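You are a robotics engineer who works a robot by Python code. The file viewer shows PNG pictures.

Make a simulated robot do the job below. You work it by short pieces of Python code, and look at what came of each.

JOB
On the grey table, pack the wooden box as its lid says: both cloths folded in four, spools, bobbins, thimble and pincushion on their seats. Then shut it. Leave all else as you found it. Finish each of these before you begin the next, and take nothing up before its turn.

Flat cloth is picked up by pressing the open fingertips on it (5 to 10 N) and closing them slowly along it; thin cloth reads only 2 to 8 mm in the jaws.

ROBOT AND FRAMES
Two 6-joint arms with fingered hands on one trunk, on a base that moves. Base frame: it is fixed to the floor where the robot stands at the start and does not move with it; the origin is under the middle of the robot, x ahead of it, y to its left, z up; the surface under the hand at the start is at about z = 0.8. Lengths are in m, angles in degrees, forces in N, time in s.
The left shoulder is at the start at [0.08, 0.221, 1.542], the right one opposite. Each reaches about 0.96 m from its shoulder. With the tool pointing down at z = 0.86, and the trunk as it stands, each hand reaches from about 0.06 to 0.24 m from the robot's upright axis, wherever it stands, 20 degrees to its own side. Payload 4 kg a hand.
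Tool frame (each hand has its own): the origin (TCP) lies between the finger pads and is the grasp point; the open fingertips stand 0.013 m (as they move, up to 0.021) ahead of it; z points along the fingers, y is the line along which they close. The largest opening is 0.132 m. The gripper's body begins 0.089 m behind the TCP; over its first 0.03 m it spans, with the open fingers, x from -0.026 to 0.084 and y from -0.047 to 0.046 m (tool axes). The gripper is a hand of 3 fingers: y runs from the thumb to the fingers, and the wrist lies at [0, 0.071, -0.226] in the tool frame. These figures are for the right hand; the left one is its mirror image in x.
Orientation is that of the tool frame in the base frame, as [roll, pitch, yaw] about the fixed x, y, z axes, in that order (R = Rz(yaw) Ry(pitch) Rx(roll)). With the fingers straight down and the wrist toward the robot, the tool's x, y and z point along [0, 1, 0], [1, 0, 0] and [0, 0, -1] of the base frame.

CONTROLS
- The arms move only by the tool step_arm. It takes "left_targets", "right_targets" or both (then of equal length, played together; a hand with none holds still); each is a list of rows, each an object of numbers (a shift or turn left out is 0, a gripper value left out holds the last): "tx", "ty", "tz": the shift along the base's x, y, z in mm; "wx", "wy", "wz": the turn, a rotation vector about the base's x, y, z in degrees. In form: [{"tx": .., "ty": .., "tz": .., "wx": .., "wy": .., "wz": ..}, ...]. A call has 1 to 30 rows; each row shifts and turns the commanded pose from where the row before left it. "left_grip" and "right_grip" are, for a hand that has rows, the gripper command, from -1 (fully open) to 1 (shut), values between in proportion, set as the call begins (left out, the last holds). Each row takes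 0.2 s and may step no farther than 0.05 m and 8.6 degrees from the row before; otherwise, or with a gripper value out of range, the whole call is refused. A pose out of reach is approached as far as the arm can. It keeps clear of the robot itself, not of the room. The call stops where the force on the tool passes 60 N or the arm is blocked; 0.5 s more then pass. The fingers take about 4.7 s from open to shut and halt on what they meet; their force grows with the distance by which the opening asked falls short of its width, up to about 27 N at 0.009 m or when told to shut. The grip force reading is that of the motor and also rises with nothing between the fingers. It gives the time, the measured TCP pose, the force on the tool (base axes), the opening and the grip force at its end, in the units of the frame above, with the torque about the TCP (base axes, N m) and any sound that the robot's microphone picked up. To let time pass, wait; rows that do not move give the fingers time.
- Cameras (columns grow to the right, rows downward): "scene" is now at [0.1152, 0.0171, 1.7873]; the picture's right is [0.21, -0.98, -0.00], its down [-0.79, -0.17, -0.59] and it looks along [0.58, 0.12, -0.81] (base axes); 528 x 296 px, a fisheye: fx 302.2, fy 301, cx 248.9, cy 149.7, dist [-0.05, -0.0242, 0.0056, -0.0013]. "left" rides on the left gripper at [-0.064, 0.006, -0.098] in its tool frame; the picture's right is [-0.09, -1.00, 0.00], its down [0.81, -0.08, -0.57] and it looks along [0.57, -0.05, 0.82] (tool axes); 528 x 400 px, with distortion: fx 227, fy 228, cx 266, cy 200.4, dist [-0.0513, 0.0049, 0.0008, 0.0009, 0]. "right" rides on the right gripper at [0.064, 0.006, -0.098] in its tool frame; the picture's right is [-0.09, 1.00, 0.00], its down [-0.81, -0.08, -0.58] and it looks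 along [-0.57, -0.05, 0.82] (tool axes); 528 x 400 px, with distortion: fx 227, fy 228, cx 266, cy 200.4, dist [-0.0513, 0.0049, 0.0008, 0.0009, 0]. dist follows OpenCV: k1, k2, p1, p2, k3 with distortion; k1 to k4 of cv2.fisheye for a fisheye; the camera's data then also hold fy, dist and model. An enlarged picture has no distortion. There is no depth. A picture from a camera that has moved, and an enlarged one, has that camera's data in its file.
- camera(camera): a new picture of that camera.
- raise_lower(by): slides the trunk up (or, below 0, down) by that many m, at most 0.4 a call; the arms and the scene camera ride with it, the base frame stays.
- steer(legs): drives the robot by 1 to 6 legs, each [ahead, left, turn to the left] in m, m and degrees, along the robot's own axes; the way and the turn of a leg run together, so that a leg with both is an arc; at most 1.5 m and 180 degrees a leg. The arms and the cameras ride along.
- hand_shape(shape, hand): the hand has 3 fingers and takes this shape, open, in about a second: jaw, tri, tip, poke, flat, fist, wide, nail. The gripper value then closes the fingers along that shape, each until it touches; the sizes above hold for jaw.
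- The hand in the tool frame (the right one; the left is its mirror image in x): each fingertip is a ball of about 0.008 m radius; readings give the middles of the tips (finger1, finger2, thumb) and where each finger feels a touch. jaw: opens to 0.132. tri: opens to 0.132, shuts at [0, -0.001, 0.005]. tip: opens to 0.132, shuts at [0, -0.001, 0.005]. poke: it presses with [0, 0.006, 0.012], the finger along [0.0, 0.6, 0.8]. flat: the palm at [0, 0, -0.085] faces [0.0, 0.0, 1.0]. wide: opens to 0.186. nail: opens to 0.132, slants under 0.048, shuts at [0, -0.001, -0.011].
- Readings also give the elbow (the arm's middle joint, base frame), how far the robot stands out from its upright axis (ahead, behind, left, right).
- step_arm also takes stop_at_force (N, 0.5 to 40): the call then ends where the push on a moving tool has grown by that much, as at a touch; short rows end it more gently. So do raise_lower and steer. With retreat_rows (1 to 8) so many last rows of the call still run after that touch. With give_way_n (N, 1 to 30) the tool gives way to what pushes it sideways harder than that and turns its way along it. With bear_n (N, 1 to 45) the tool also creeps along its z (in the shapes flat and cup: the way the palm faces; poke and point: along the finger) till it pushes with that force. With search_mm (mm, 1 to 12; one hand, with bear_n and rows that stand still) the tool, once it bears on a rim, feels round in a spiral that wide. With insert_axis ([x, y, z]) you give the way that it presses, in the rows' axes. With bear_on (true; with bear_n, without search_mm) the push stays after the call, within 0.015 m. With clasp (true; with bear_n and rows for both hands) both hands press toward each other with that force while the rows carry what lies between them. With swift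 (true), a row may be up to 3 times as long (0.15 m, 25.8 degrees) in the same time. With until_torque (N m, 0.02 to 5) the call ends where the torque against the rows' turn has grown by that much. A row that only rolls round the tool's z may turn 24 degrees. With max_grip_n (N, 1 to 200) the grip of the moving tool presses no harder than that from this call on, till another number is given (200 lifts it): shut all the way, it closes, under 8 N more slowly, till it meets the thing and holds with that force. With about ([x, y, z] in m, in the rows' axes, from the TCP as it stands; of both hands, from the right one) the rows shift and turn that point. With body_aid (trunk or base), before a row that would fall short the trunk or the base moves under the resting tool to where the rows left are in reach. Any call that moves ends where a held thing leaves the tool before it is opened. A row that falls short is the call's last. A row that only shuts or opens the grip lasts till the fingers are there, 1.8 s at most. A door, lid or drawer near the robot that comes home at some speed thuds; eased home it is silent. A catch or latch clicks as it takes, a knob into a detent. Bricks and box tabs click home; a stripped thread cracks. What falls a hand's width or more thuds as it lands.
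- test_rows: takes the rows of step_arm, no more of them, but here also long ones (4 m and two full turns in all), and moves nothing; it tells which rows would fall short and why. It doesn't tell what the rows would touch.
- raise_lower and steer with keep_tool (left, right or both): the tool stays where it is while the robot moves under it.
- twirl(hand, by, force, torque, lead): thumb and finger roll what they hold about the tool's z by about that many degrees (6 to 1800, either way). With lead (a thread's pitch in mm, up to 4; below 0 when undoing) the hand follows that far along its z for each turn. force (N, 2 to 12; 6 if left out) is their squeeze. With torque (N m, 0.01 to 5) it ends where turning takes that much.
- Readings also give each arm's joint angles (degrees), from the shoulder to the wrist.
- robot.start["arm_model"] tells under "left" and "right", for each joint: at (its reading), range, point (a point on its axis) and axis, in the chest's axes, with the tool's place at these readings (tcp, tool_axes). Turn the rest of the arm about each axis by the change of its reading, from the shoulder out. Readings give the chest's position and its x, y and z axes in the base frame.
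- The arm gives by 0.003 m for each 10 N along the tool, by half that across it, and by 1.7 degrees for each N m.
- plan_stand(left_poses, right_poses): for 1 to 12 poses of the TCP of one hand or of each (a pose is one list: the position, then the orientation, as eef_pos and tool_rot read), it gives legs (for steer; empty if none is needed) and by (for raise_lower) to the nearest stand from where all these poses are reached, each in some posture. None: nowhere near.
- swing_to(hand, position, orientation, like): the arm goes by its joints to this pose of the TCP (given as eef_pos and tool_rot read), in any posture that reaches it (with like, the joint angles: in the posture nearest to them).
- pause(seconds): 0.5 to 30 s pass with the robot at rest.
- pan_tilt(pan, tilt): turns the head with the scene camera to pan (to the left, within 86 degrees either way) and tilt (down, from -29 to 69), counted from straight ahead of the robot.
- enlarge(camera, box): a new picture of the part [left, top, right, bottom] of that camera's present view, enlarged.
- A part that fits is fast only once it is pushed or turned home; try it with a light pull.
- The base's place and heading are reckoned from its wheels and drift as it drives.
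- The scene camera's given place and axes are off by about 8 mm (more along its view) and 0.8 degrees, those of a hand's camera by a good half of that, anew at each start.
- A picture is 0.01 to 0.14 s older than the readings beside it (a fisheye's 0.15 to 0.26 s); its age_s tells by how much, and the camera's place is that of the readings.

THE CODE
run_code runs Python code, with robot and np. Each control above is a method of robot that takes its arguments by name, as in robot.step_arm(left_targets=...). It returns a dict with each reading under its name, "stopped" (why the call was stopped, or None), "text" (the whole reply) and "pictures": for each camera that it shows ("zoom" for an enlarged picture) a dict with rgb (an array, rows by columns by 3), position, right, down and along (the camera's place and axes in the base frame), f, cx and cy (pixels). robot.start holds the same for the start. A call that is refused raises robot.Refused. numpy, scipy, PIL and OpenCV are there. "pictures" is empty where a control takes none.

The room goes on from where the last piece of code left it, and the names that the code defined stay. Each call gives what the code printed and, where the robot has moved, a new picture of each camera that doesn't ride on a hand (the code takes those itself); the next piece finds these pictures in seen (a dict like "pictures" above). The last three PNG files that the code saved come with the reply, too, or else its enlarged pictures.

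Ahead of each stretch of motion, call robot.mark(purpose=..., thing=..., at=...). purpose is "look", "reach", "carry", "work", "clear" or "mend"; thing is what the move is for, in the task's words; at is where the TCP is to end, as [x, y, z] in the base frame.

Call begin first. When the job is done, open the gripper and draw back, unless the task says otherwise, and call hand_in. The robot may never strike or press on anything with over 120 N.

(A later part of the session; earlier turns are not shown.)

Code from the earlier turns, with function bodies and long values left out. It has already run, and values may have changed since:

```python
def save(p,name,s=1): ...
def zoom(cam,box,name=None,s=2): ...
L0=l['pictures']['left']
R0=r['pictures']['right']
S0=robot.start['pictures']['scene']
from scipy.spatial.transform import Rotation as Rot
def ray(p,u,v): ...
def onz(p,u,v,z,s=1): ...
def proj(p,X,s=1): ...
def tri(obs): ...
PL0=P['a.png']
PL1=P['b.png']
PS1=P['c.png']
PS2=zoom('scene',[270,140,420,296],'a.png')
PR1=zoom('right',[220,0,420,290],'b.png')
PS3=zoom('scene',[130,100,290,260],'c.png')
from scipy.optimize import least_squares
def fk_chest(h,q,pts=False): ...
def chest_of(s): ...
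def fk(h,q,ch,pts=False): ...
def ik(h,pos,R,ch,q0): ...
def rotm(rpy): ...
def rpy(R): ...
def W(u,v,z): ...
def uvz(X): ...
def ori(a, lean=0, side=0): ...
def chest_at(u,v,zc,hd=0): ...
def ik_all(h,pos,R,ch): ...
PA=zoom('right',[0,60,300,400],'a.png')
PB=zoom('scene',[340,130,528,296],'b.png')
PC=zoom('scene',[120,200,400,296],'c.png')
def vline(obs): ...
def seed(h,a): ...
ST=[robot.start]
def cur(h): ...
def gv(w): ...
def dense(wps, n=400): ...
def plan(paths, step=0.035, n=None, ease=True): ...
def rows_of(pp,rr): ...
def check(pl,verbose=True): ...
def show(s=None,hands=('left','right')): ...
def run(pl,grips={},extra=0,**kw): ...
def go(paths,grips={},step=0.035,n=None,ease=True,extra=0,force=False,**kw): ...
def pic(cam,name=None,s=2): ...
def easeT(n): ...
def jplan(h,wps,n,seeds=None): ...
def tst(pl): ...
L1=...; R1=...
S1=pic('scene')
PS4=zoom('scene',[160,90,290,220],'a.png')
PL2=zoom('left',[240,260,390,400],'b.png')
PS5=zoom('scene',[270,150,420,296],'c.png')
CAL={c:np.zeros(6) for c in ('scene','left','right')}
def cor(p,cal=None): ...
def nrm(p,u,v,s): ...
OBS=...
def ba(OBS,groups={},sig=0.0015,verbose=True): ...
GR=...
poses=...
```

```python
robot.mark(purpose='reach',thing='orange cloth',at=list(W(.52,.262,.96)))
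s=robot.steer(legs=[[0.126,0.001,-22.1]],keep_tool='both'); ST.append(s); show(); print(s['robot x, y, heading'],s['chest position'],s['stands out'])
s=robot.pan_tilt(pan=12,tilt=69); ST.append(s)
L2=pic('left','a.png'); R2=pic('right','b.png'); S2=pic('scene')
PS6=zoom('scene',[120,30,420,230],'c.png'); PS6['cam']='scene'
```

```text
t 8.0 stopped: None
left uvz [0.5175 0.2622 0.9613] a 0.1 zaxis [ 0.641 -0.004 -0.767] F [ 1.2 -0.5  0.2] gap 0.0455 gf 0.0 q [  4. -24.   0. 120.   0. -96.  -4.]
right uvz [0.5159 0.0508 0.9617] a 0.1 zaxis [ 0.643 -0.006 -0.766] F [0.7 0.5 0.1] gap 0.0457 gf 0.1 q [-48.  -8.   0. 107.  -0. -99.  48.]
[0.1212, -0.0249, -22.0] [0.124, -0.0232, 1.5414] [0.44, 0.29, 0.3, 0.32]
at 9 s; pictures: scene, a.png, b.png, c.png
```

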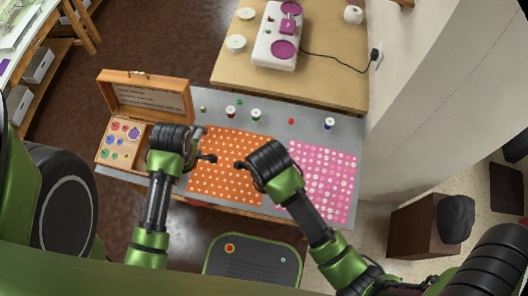

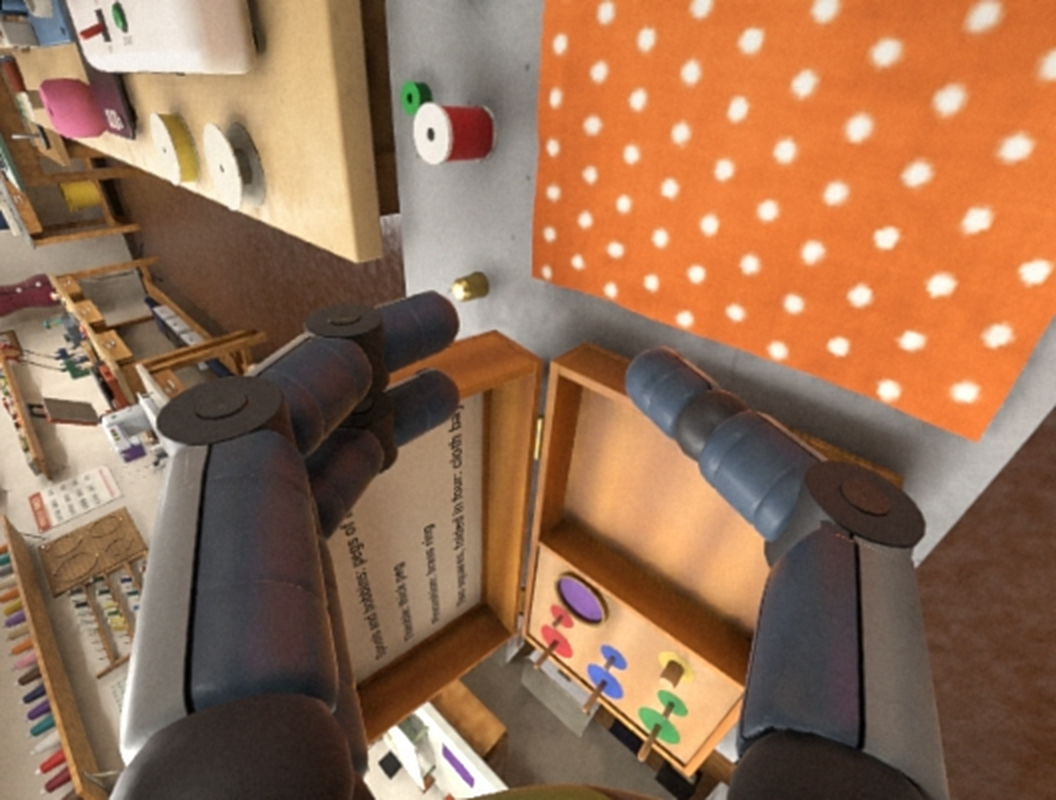

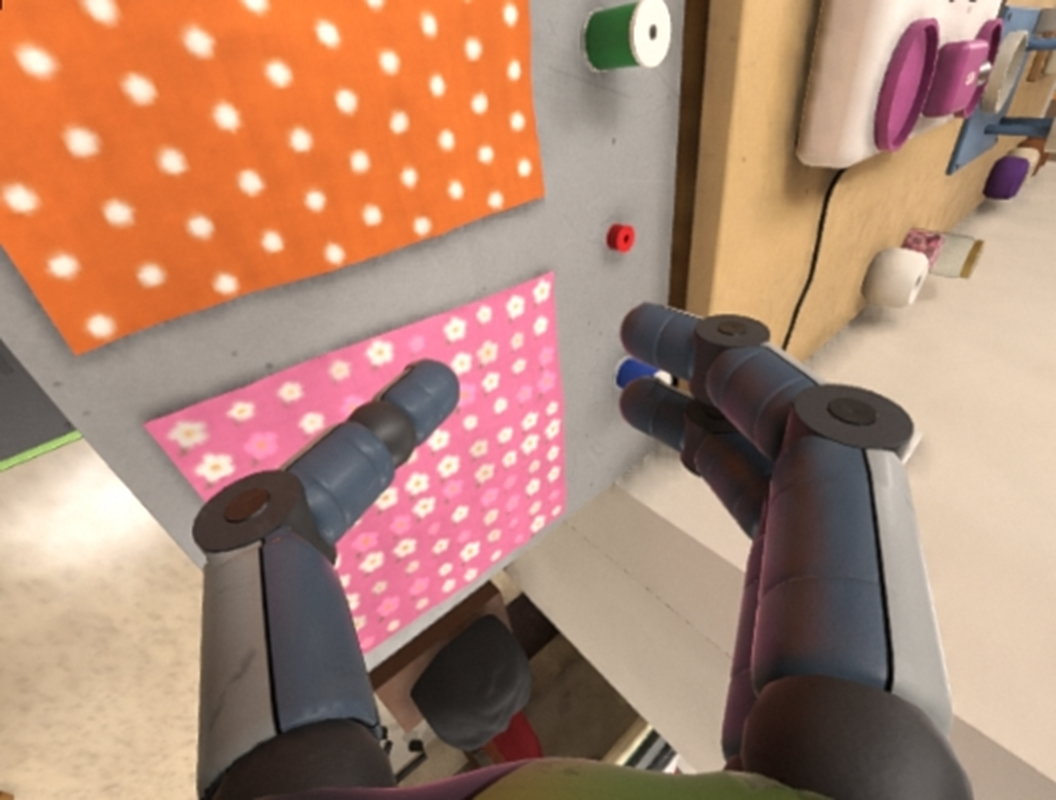

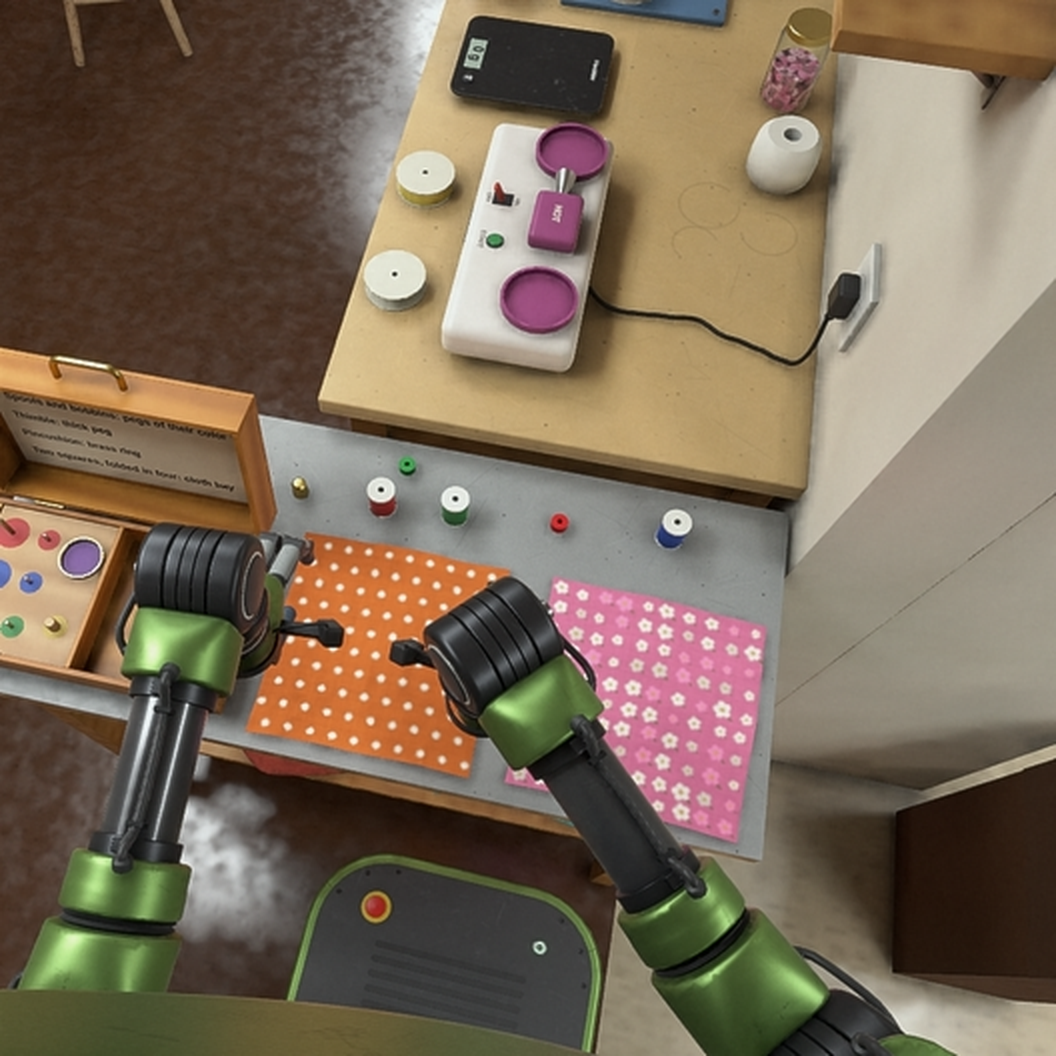

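```python
def oz(p,u,v,z,s=2): return uvz(onz(cor(p),u,v,z,s))
def tr(*obs):
    X_,e=tri([(cor(o[0]),o[1],o[2],o[3] if len(o)>3 else 2) for o in obs]); return uvz(X_),np.round(np.array(e)*1000,1)
print('oFL',oz(L2,531,277,.8),oz(PS6,306,533,.8)); print('oNL',oz(L2,978,442,.8),oz(PS6,247,731,.8))
print('oFR',oz(R2,544,197,.8)); print('oNR',oz(R2,76,355,.8),oz(PS6,470,778,.8))
print('pFL',oz(R2,553,272,.8),oz(PS6,553,577,.8)); print('pNL',oz(R2,144,424,.8)); print('pFR',oz(PS6,766,627,.8),'pNR',oz(PS6,738,841,.8))
print('lid top R front',tr((PS4,935,440),(PS6,240,430)),'back',tr((PS4,998,367),(PS6,255,395)))
print('box FR top',tr((PS1,707,640),(L1,553,358)))
paths={'left':[(W(.523,.268,.88),ori(0,-20)),(W(.526,.270,.835),ori(0,-4)),(W(.526,.270,.822),ori(0,0))],'right':[(W(.526,.07,.88),ori(0,-20)),(W(.530,.078,.835),ori(0,-4)),(W(.530,.078,.822),ori(0,0))]}
pl=plan(paths); check(pl); tst(pl)
```

```text
oFL [0.6506 0.3044 0.8   ] [0.6432 0.3049 0.8   ]
oNL [0.3986 0.2994 0.8   ] [0.3942 0.2984 0.8   ]
oFR [0.658  0.0525 0.8   ]
oNR [0.4036 0.0477 0.8   ] [0.4013 0.0477 0.8   ]
pFL [0.661  0.0008 0.8   ] [0.6559 0.0043 0.8   ]
pNL [0.4089 0.0087 0.8   ]
pFR [ 0.6514 -0.2467  0.8   ] pNR [ 0.4026 -0.2415  0.8   ]
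lid top R front (array([0.6324, 0.3345, 1.0256]), array([2., 2.])) back (array([0.6535, 0.3205, 1.0597]), array([0.7, 0.7]))
box FR top (array([0.6001, 0.3341, 0.8347]), array([0.8, 0.8]))
left n 8 max err 0.0 qmin [   3.  -23.    0.   68.   -2. -115.   -4.] qmax [  4.   6.   0. 119.   0. -96.  -4.]
right n 8 max err 0.0 qmin [ -47.   -7.    0.   44.   -0. -104.   32.] qmax [-34.  23.   0. 106.  22. -99.  48.]
every row is in reach
at 9 s; pictures: scene
```

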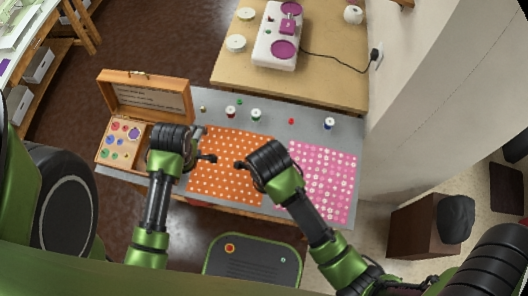

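```python
paths={'left':[(W(.523,.261,.88),ori(1,-22)),(W(.526,.261,.835),ori(1.3,-6)),(W(.5265,.261,.818),ori(1.3,0))],'right':[(W(.526,.068,.88),ori(1,-22)),(W(.530,.072,.835),ori(1.3,-6)),(W(.531,.072,.818),ori(1.3,0))]}
pl=plan(paths,step=0.028)
if tst(pl):
    robot.mark(purpose='reach',thing='orange cloth',at=list(W(.5265,.261,.813)))
    run(pl)
    L3=pic('left','a.png'); R3=pic('right','b.png')
    PS7=zoom('scene',[80,50,320,230],'c.png'); PS7['cam']='scene'
```

```text
every row is in reach
t 12.4 stopped: None
left uvz [0.5265 0.261  0.8173] a 1.1 zaxis [ 0.003  0.002 -1.   ] F [-0.3 -0.8 -0.1] gap 0.0457 gf 0.0 q [   2.    6.    0.   69.   -1. -114.   -1.]
right uvz [0.531  0.0715 0.8183] a 1.4 zaxis [ 0.004 -0.002 -1.   ] F [ 0.7 -0.4 -0.1] gap 0.0457 gf 0.1 q [ -34.   22.    0.   46.   21. -102.   31.]
at 12 s; pictures: scene, a.png, b.png, c.png
```

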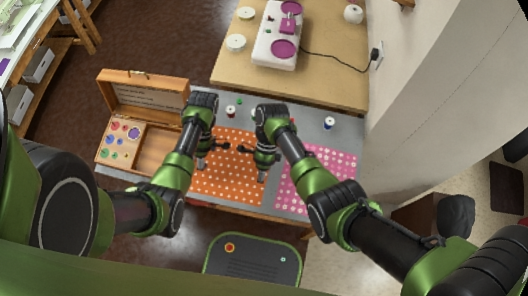

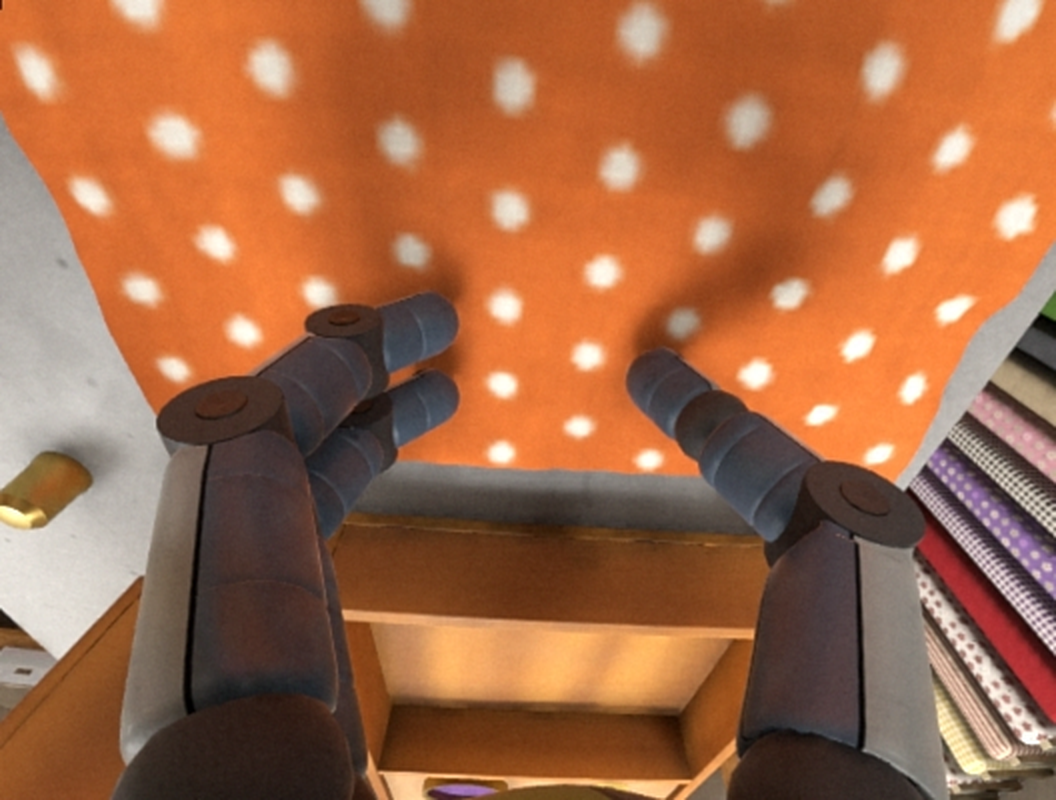

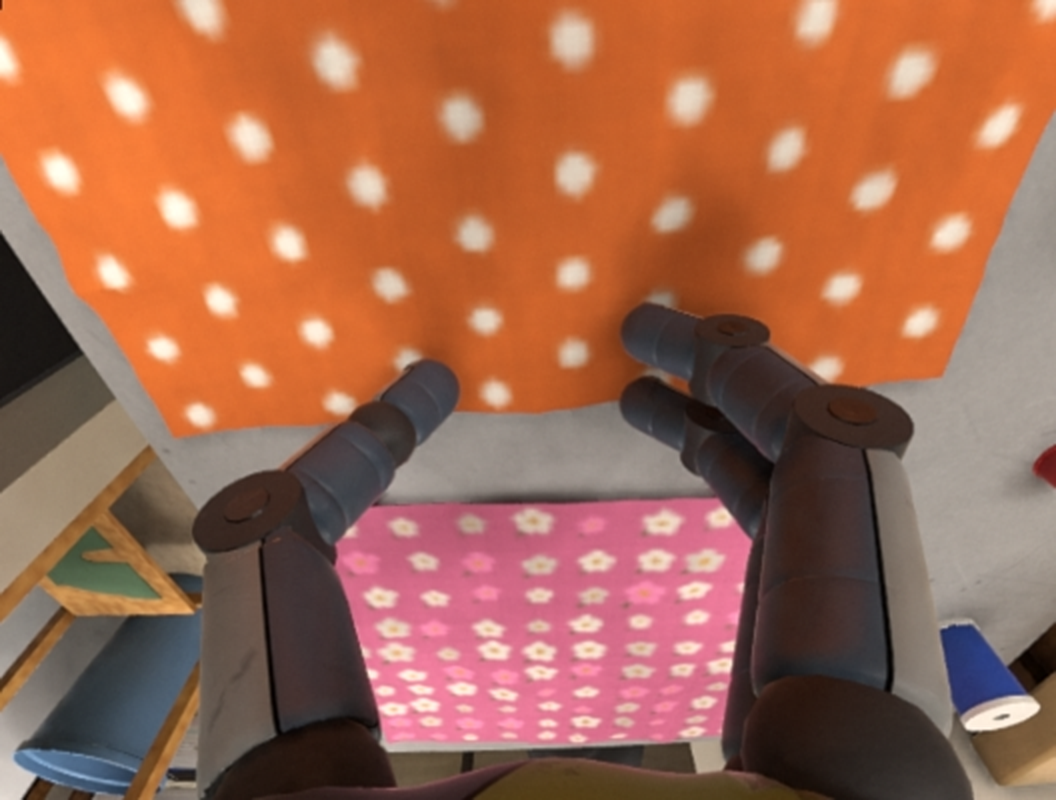

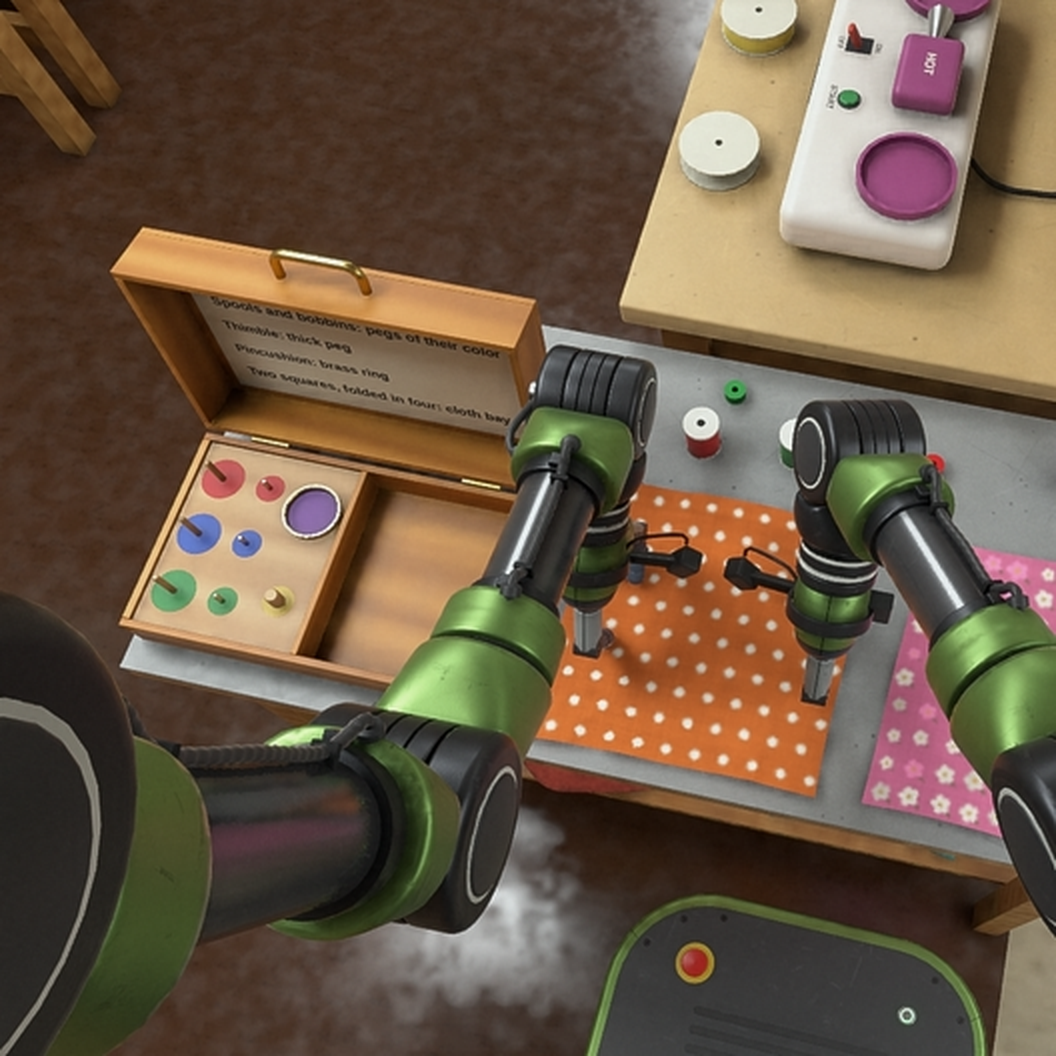

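```python
def still(hands,n,grips={},**kw):
    a={h+'_targets':[{'tx':0}]*n for h in hands}
    for h,g in grips.items(): a[h+'_grip']=g
    s=robot.step_arm(**a,**kw); ST.append(s); show(s,hands); return s
robot.mark(purpose='work',thing='orange cloth',at=list(W(.5265,.261,.812)))
s=still(('left','right'),4,bear_n=7)
print([l for l in s['text'].split('\n') if 'touch' in l or 'fingert' in l or 'bear' in l])
```

```text
t 13.8 stopped: None
left uvz [0.5269 0.2602 0.8145] a 1.1 zaxis [ 0.003  0.    -1.   ] F [-0.3 -1.   8.7] gap 0.045 gf 0.1 q [   2.    6.    0.   68.   -1. -114.   -1.]
right uvz [0.5313 0.0716 0.8147] a 1.5 zaxis [ 0.003  0.    -1.   ] F [-1.7 -0.6 10.8] gap 0.0445 gf 0.0 q [ -34.   23.    0.   44.   21. -101.   30.]
left_touch [None, None, [0.0, -0.0337, 0.0139]]
right_touch [None, None, [0.0002, -0.0344, 0.0153]]
['left_fingertips: [[-0.012, 0.0302, 0.0044], [0.0124, 0.0306, 0.0045], [-0.0004, -0.0323, 0.0046]]', 'left_touch: [-, -, [0.0, -0.0337, 0.0139]]', 'right_fingertips: [[0.012, 0.0299, 0.0051], [-0.0128, 0.0296, 0.0047], [0.0001, -0.032, 0.0038]]', 'right_touch: [-, -, [0.0002, -0.0344, 0.0153]]']
at 14 s; pictures: scene
```

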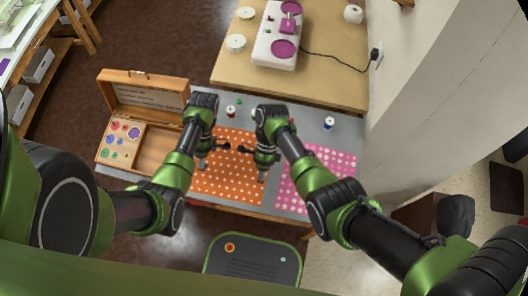

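```python
for s in ST[-2:]:
    for h in ('left','right'): print(h,uvz(s[h+'_contact_force']),uvz(s[h+'_wrist_torque']))
print(ST[-1]['text'])
zoom('left',[170,120,400,260],'a.png'); zoom('right',[170,120,400,260],'b.png')
```

```text
left [-0.3288 -0.7822 -0.1   ] [ 0.0971 -0.0792  0.01  ]
right [ 0.6896 -0.3666 -0.1   ] [0.0531 0.1081 0.    ]
left [-0.2532 -0.9674  8.7   ] [ 0.1341 -0.0641  0.02  ]
right [-1.7044 -0.5875 10.8   ] [-0.0206  0.024  -0.02  ]
time_s: 13.8
left_eef_pos: [0.5861, 0.0418, 0.8145]
left_tool_rot: [179.8, 0.0, 68.9]
left_contact_force: [-0.6, -0.8, 8.7]
left_mean force: [-0.91, -0.62, 4.44]
left_wrist_torque: [0.1, -0.11, 0.02]
left_finger_gap: 0.045
left_gripper_force: 0.1
left_shape: jaw
left_fingertips: [[-0.012, 0.0302, 0.0044], [0.0124, 0.0306, 0.0045], [-0.0004, -0.0323, 0.0046]]
left_touch: [-, -, [0.0, -0.0337, 0.0139]]
left_joint angles: [2.0, 6.0, 0.0, 67.7, -0.8, -113.6, -1.2]
left_elbow: [0.352, 0.125, 1.1729]
right_eef_pos: [0.519, -0.1345, 0.8147]
right_tool_rot: [179.8, 0.0, 69.3]
right_contact_force: [-1.8, 0.1, 10.8]
right_mean force: [-0.63, -0.42, 5.54]
right_wrist_torque: [-0.01, 0.03, -0.02]
right_finger_gap: 0.0445
right_gripper_force: 0.0
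right_shape: jaw
right_fingertips: [[0.012, 0.0299, 0.0051], [-0.0128, 0.0296, 0.0047], [0.0001, -0.032, 0.0038]]
right_touch: [-, -, [0.0002, -0.0344, 0.0153]]
right_joint angles: [-33.8, 22.7, 0.0, 44.1, 20.6, -101.1, 30.3]
right_elbow: [0.29, -0.221, 1.211]
left joints allow a turn about the tool's z of: [170.0, -170.0]
right joints allow a turn about the tool's z of: [130.0, -210.0]
trunk travel left (down, up): [-0.794, 0.046]
robot x, y, heading: [0.1211, -0.0249, -22.0]
stands out: [0.54, 0.29, 0.3, 0.32]
chest position: [0.124, -0.0234, 1.5416]
chest axes: [[0.9276, -0.3735, -0.0008], [0.3735, 0.9276, -0.0003], [0.0009, -0.0001, 1.0]]
head pan, tilt: [12.0, 68.7]
at 14 s; pictures: a.png, b.png
```

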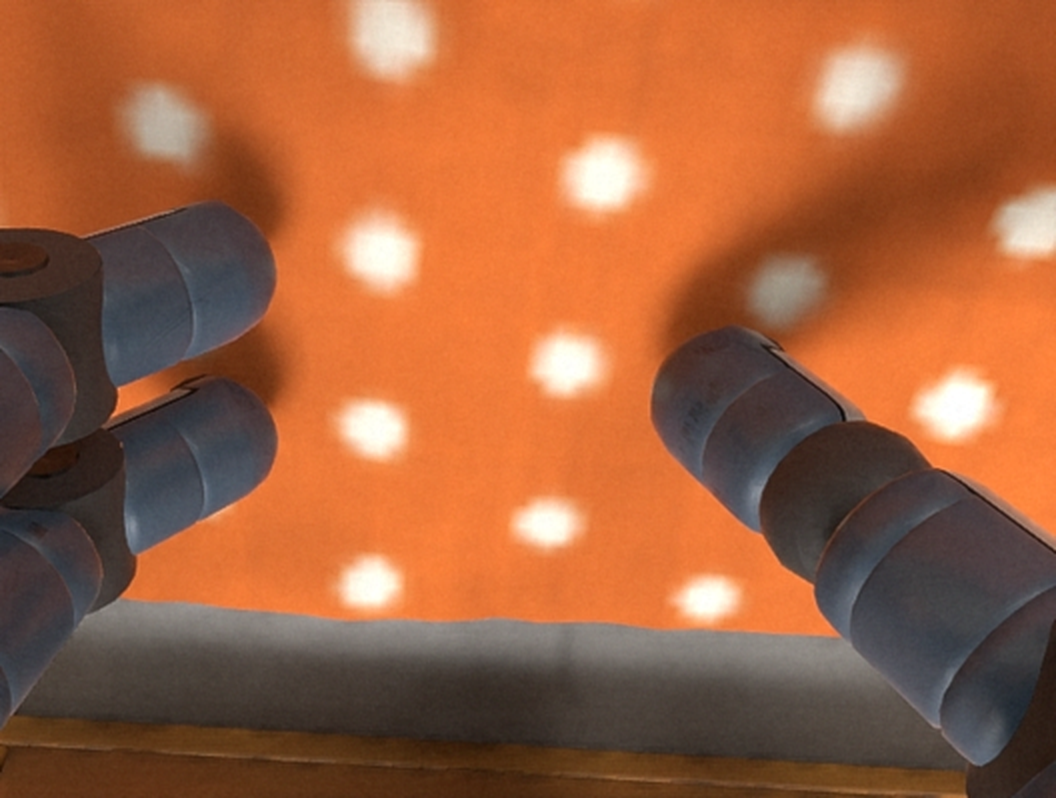

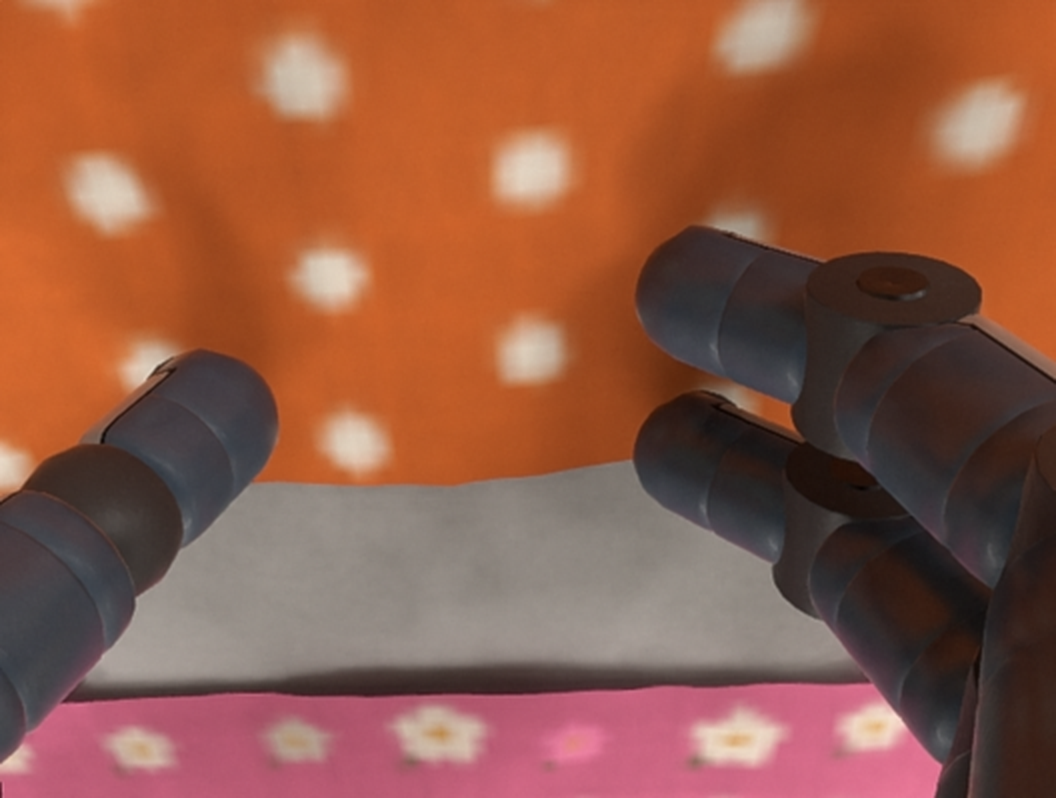

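```python
s=still(('left','right'),11,{'left':1,'right':1},bear_n=7)
L4=pic('left','a.png'); R4=pic('right','b.png')
def sz(box,name='c.png'):
    p=zoom('scene',box,name); p['cam']='scene'; return p
PS8=sz([170,110,300,220])
```

```text
t 18.8 stopped: None
left uvz [0.5265 0.2601 0.8156] a 1.2 zaxis [-0.002 -0.002 -1.   ] F [-1.1 -0.8  4.8] gap 0.0 gf 26.5 q [   2.    6.    0.   68.   -1. -114.   -1.]
right uvz [0.5318 0.0721 0.8148] a 1.4 zaxis [ 0.003  0.002 -1.   ] F [ 0.1 -0.1  9.2] gap 0.0 gf 27.4 q [ -34.   23.    0.   44.   21. -101.   30.]
left_touch [None, None, [0.0011, -0.0064, 0.014]]
at 19 s; pictures: scene, a.png, b.png, c.png
```

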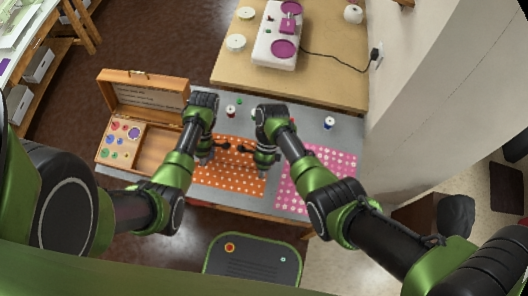

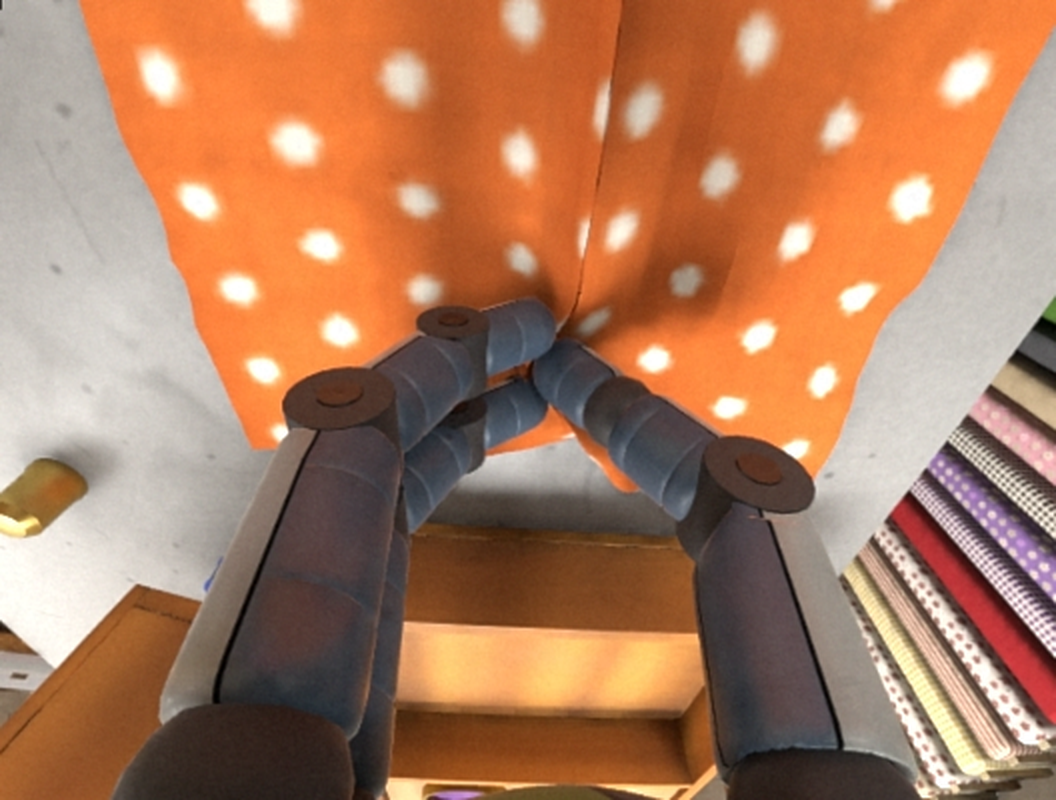

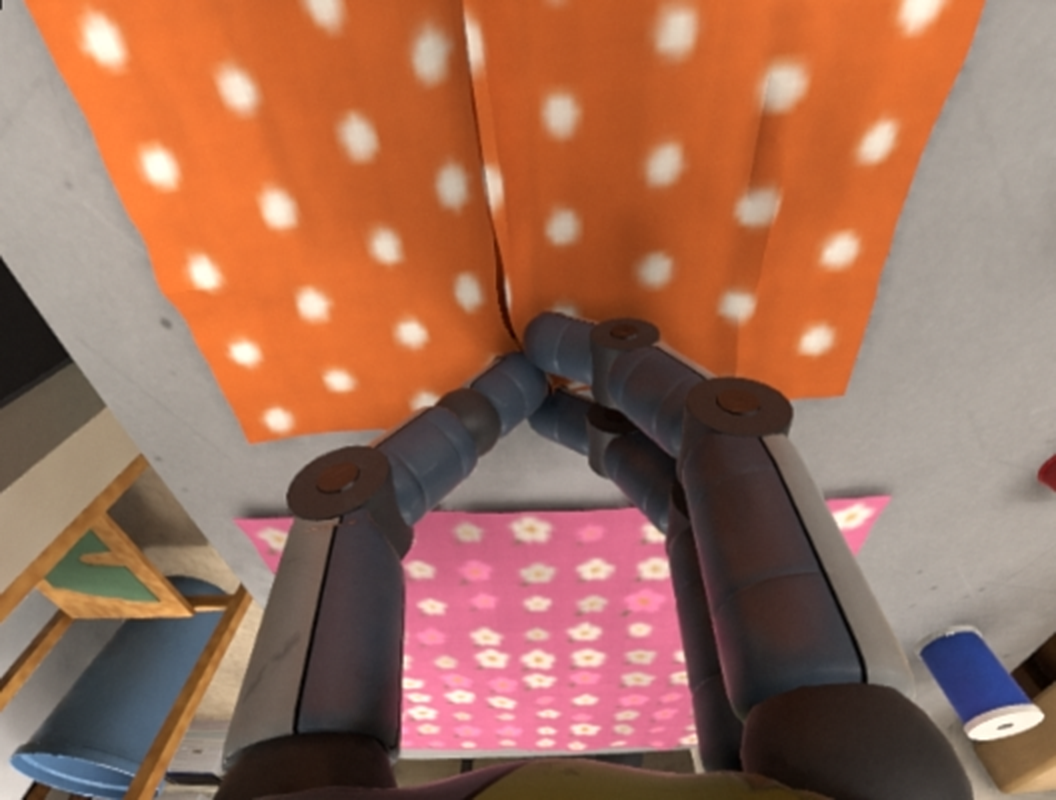

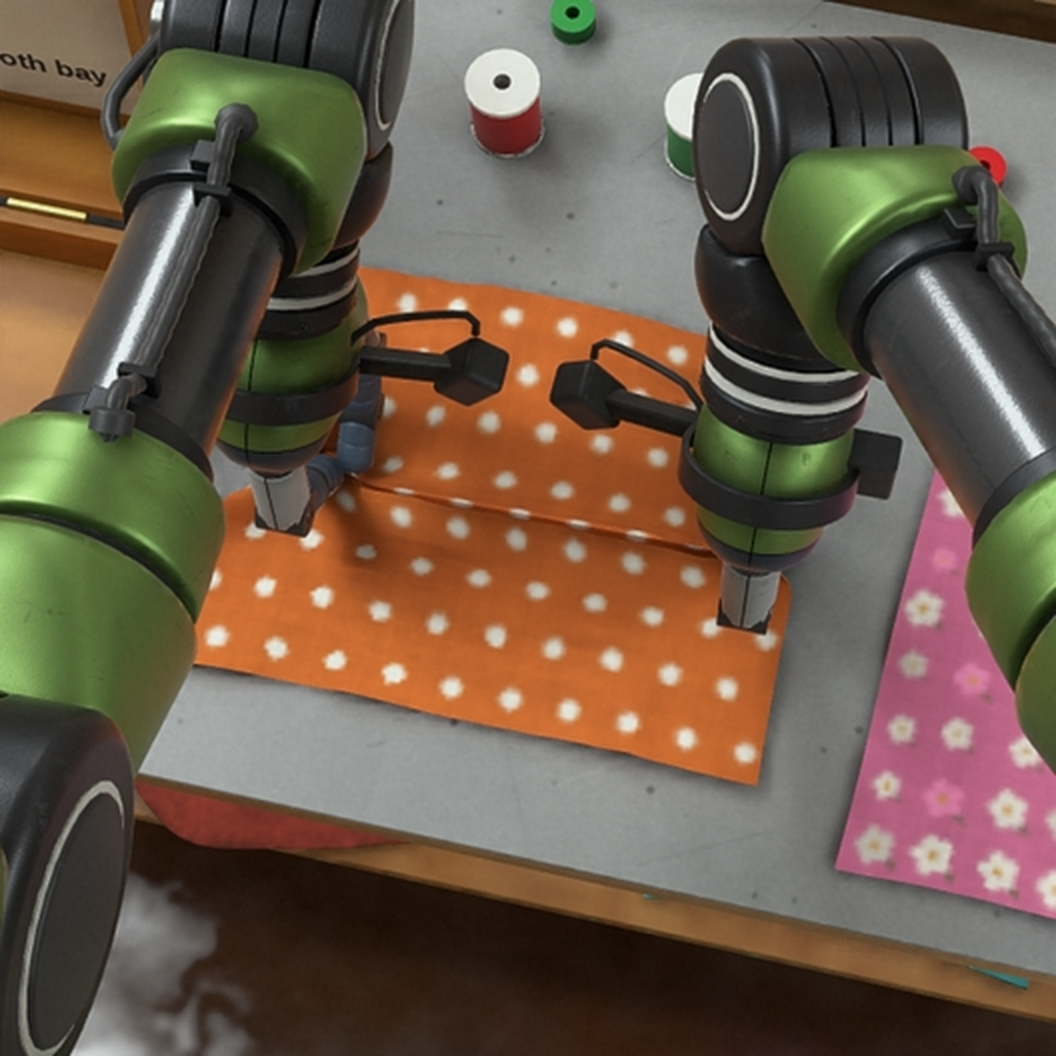

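```python
robot.mark(purpose='work',thing='orange cloth',at=list(W(.56,.26,.935)))
paths={'left':[(W(.5285,.260,.825),ori(1.3,-4)),(W(.538,.260,.865),ori(1.3,-19))],'right':[(W(.533,.072,.825),ori(1.3,-4)),(W(.5425,.072,.865),ori(1.3,-19))]}
pl=plan(paths,step=0.018)
if tst(pl):
    run(pl)
    L5=pic('left','a.png'); R5=pic('right','b.png'); PS8=sz([170,110,300,220])
```

```text
every row is in reach
t 20.9 stopped: None
left uvz [0.5384 0.2604 0.8626] a 1.3 zaxis [ 0.326  0.006 -0.946] F [-0.4 -1.6 -0.4] gap 0.0 gf 27.0 q [   2.   -7.    0.   93.   -0. -106.   -1.]
right uvz [0.5424 0.0715 0.8615] a 1.3 zaxis [ 0.322  0.011 -0.947] F [0.6 1.7 0.2] gap 0.0 gf 27.4 q [ -38.    8.    0.   76.   13. -100.   38.]
at 21 s; pictures: scene, a.png, b.png, c.png
```

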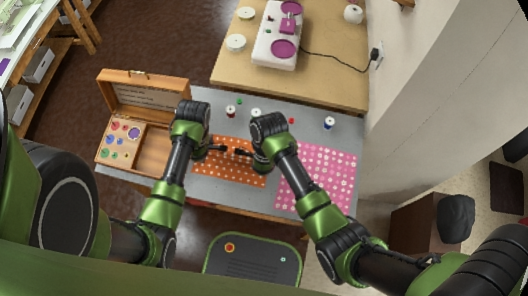

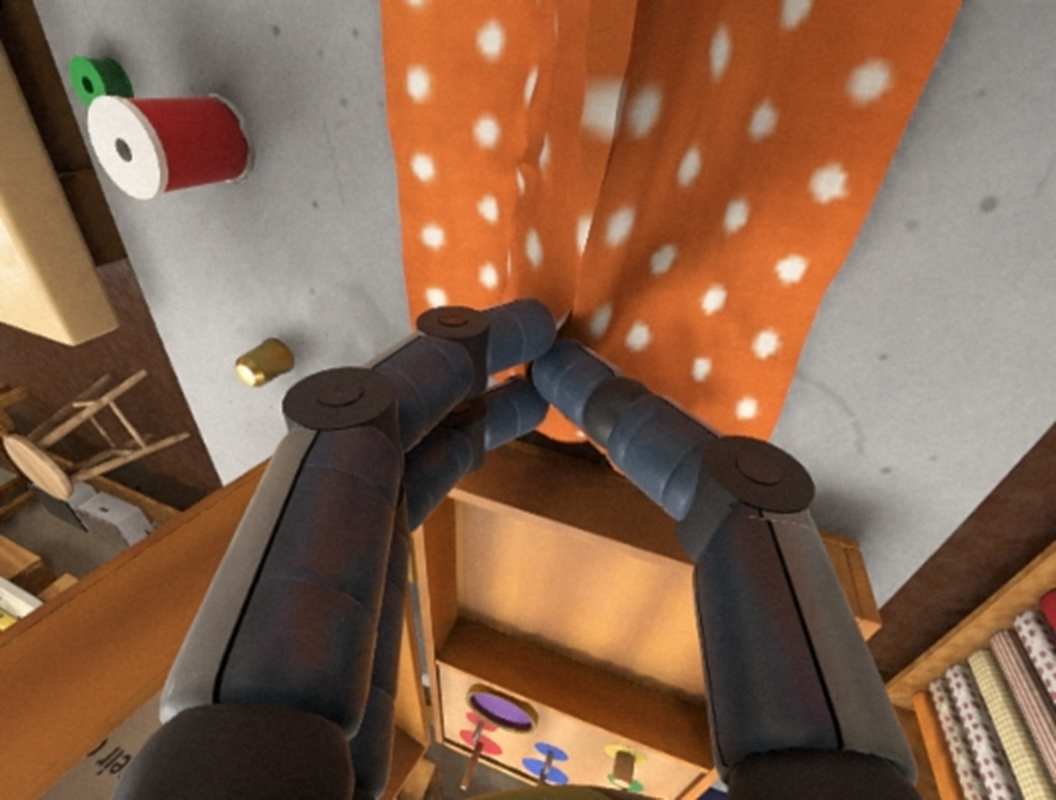

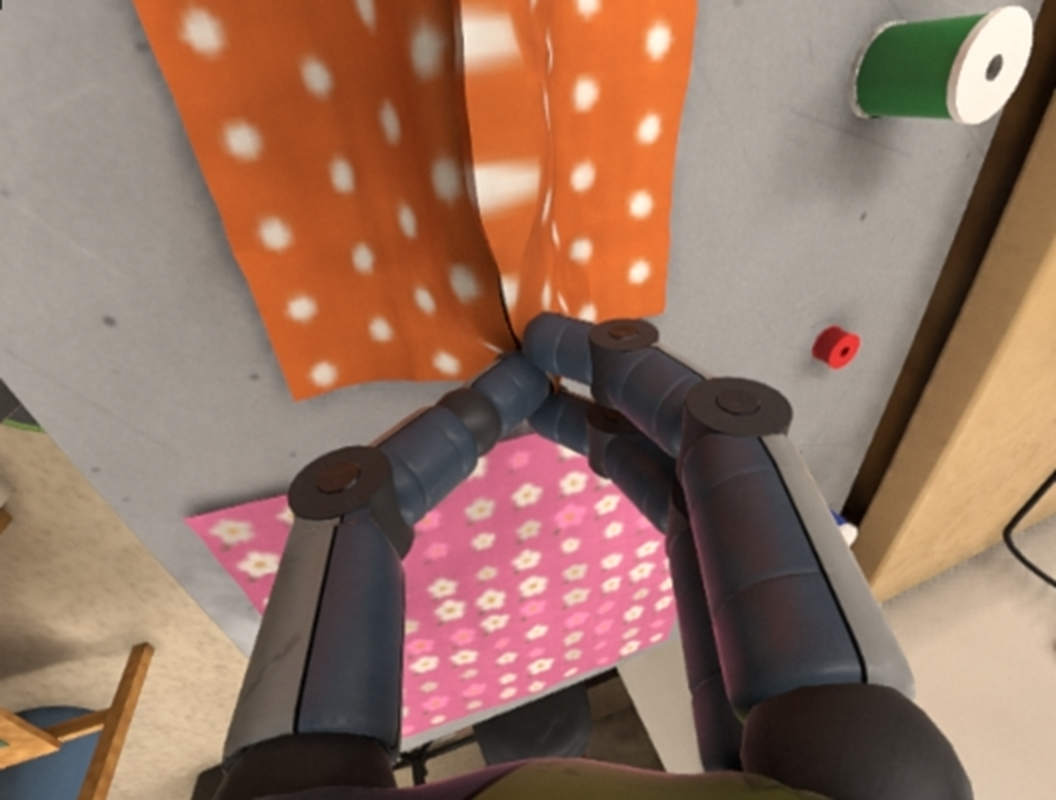

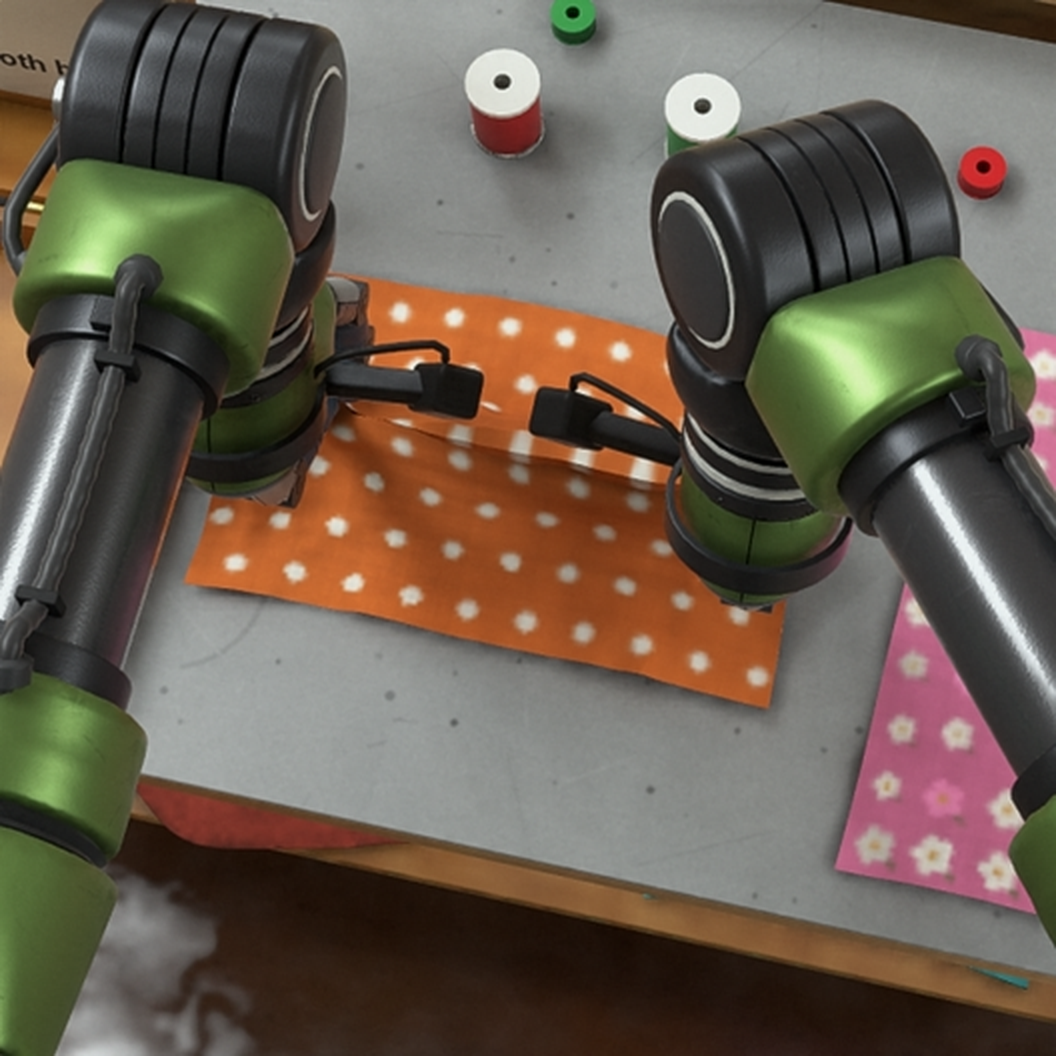

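```python
paths={'left':[(W(.575,.258,.935),ori(1.3,-35))],'right':[(W(.5795,.070,.935),ori(1.3,-35))]}
pl=plan(paths,step=0.018)
if tst(pl):
    run(pl)
    L5=pic('left','a.png'); R5=pic('right','b.png'); PS8=sz([170,110,300,220])
```

```text
every row is in reach
t 22.9 stopped: None
left uvz [0.5753 0.2583 0.9352] a 1.2 zaxis [ 0.572  0.014 -0.82 ] F [ 0.3 -1.4 -0.6] gap 0.0 gf 27.1 q [   2.  -12.    0.  108.   -0. -100.   -1.]
right uvz [0.5792 0.0698 0.9348] a 1.4 zaxis [ 0.573  0.01  -0.819] F [0.4 1.9 0.5] gap 0.0 gf 27.0 q [-41.   3.   0.  92.   3. -99.  40.]
at 23 s; pictures: scene, a.png, b.png, c.png
```

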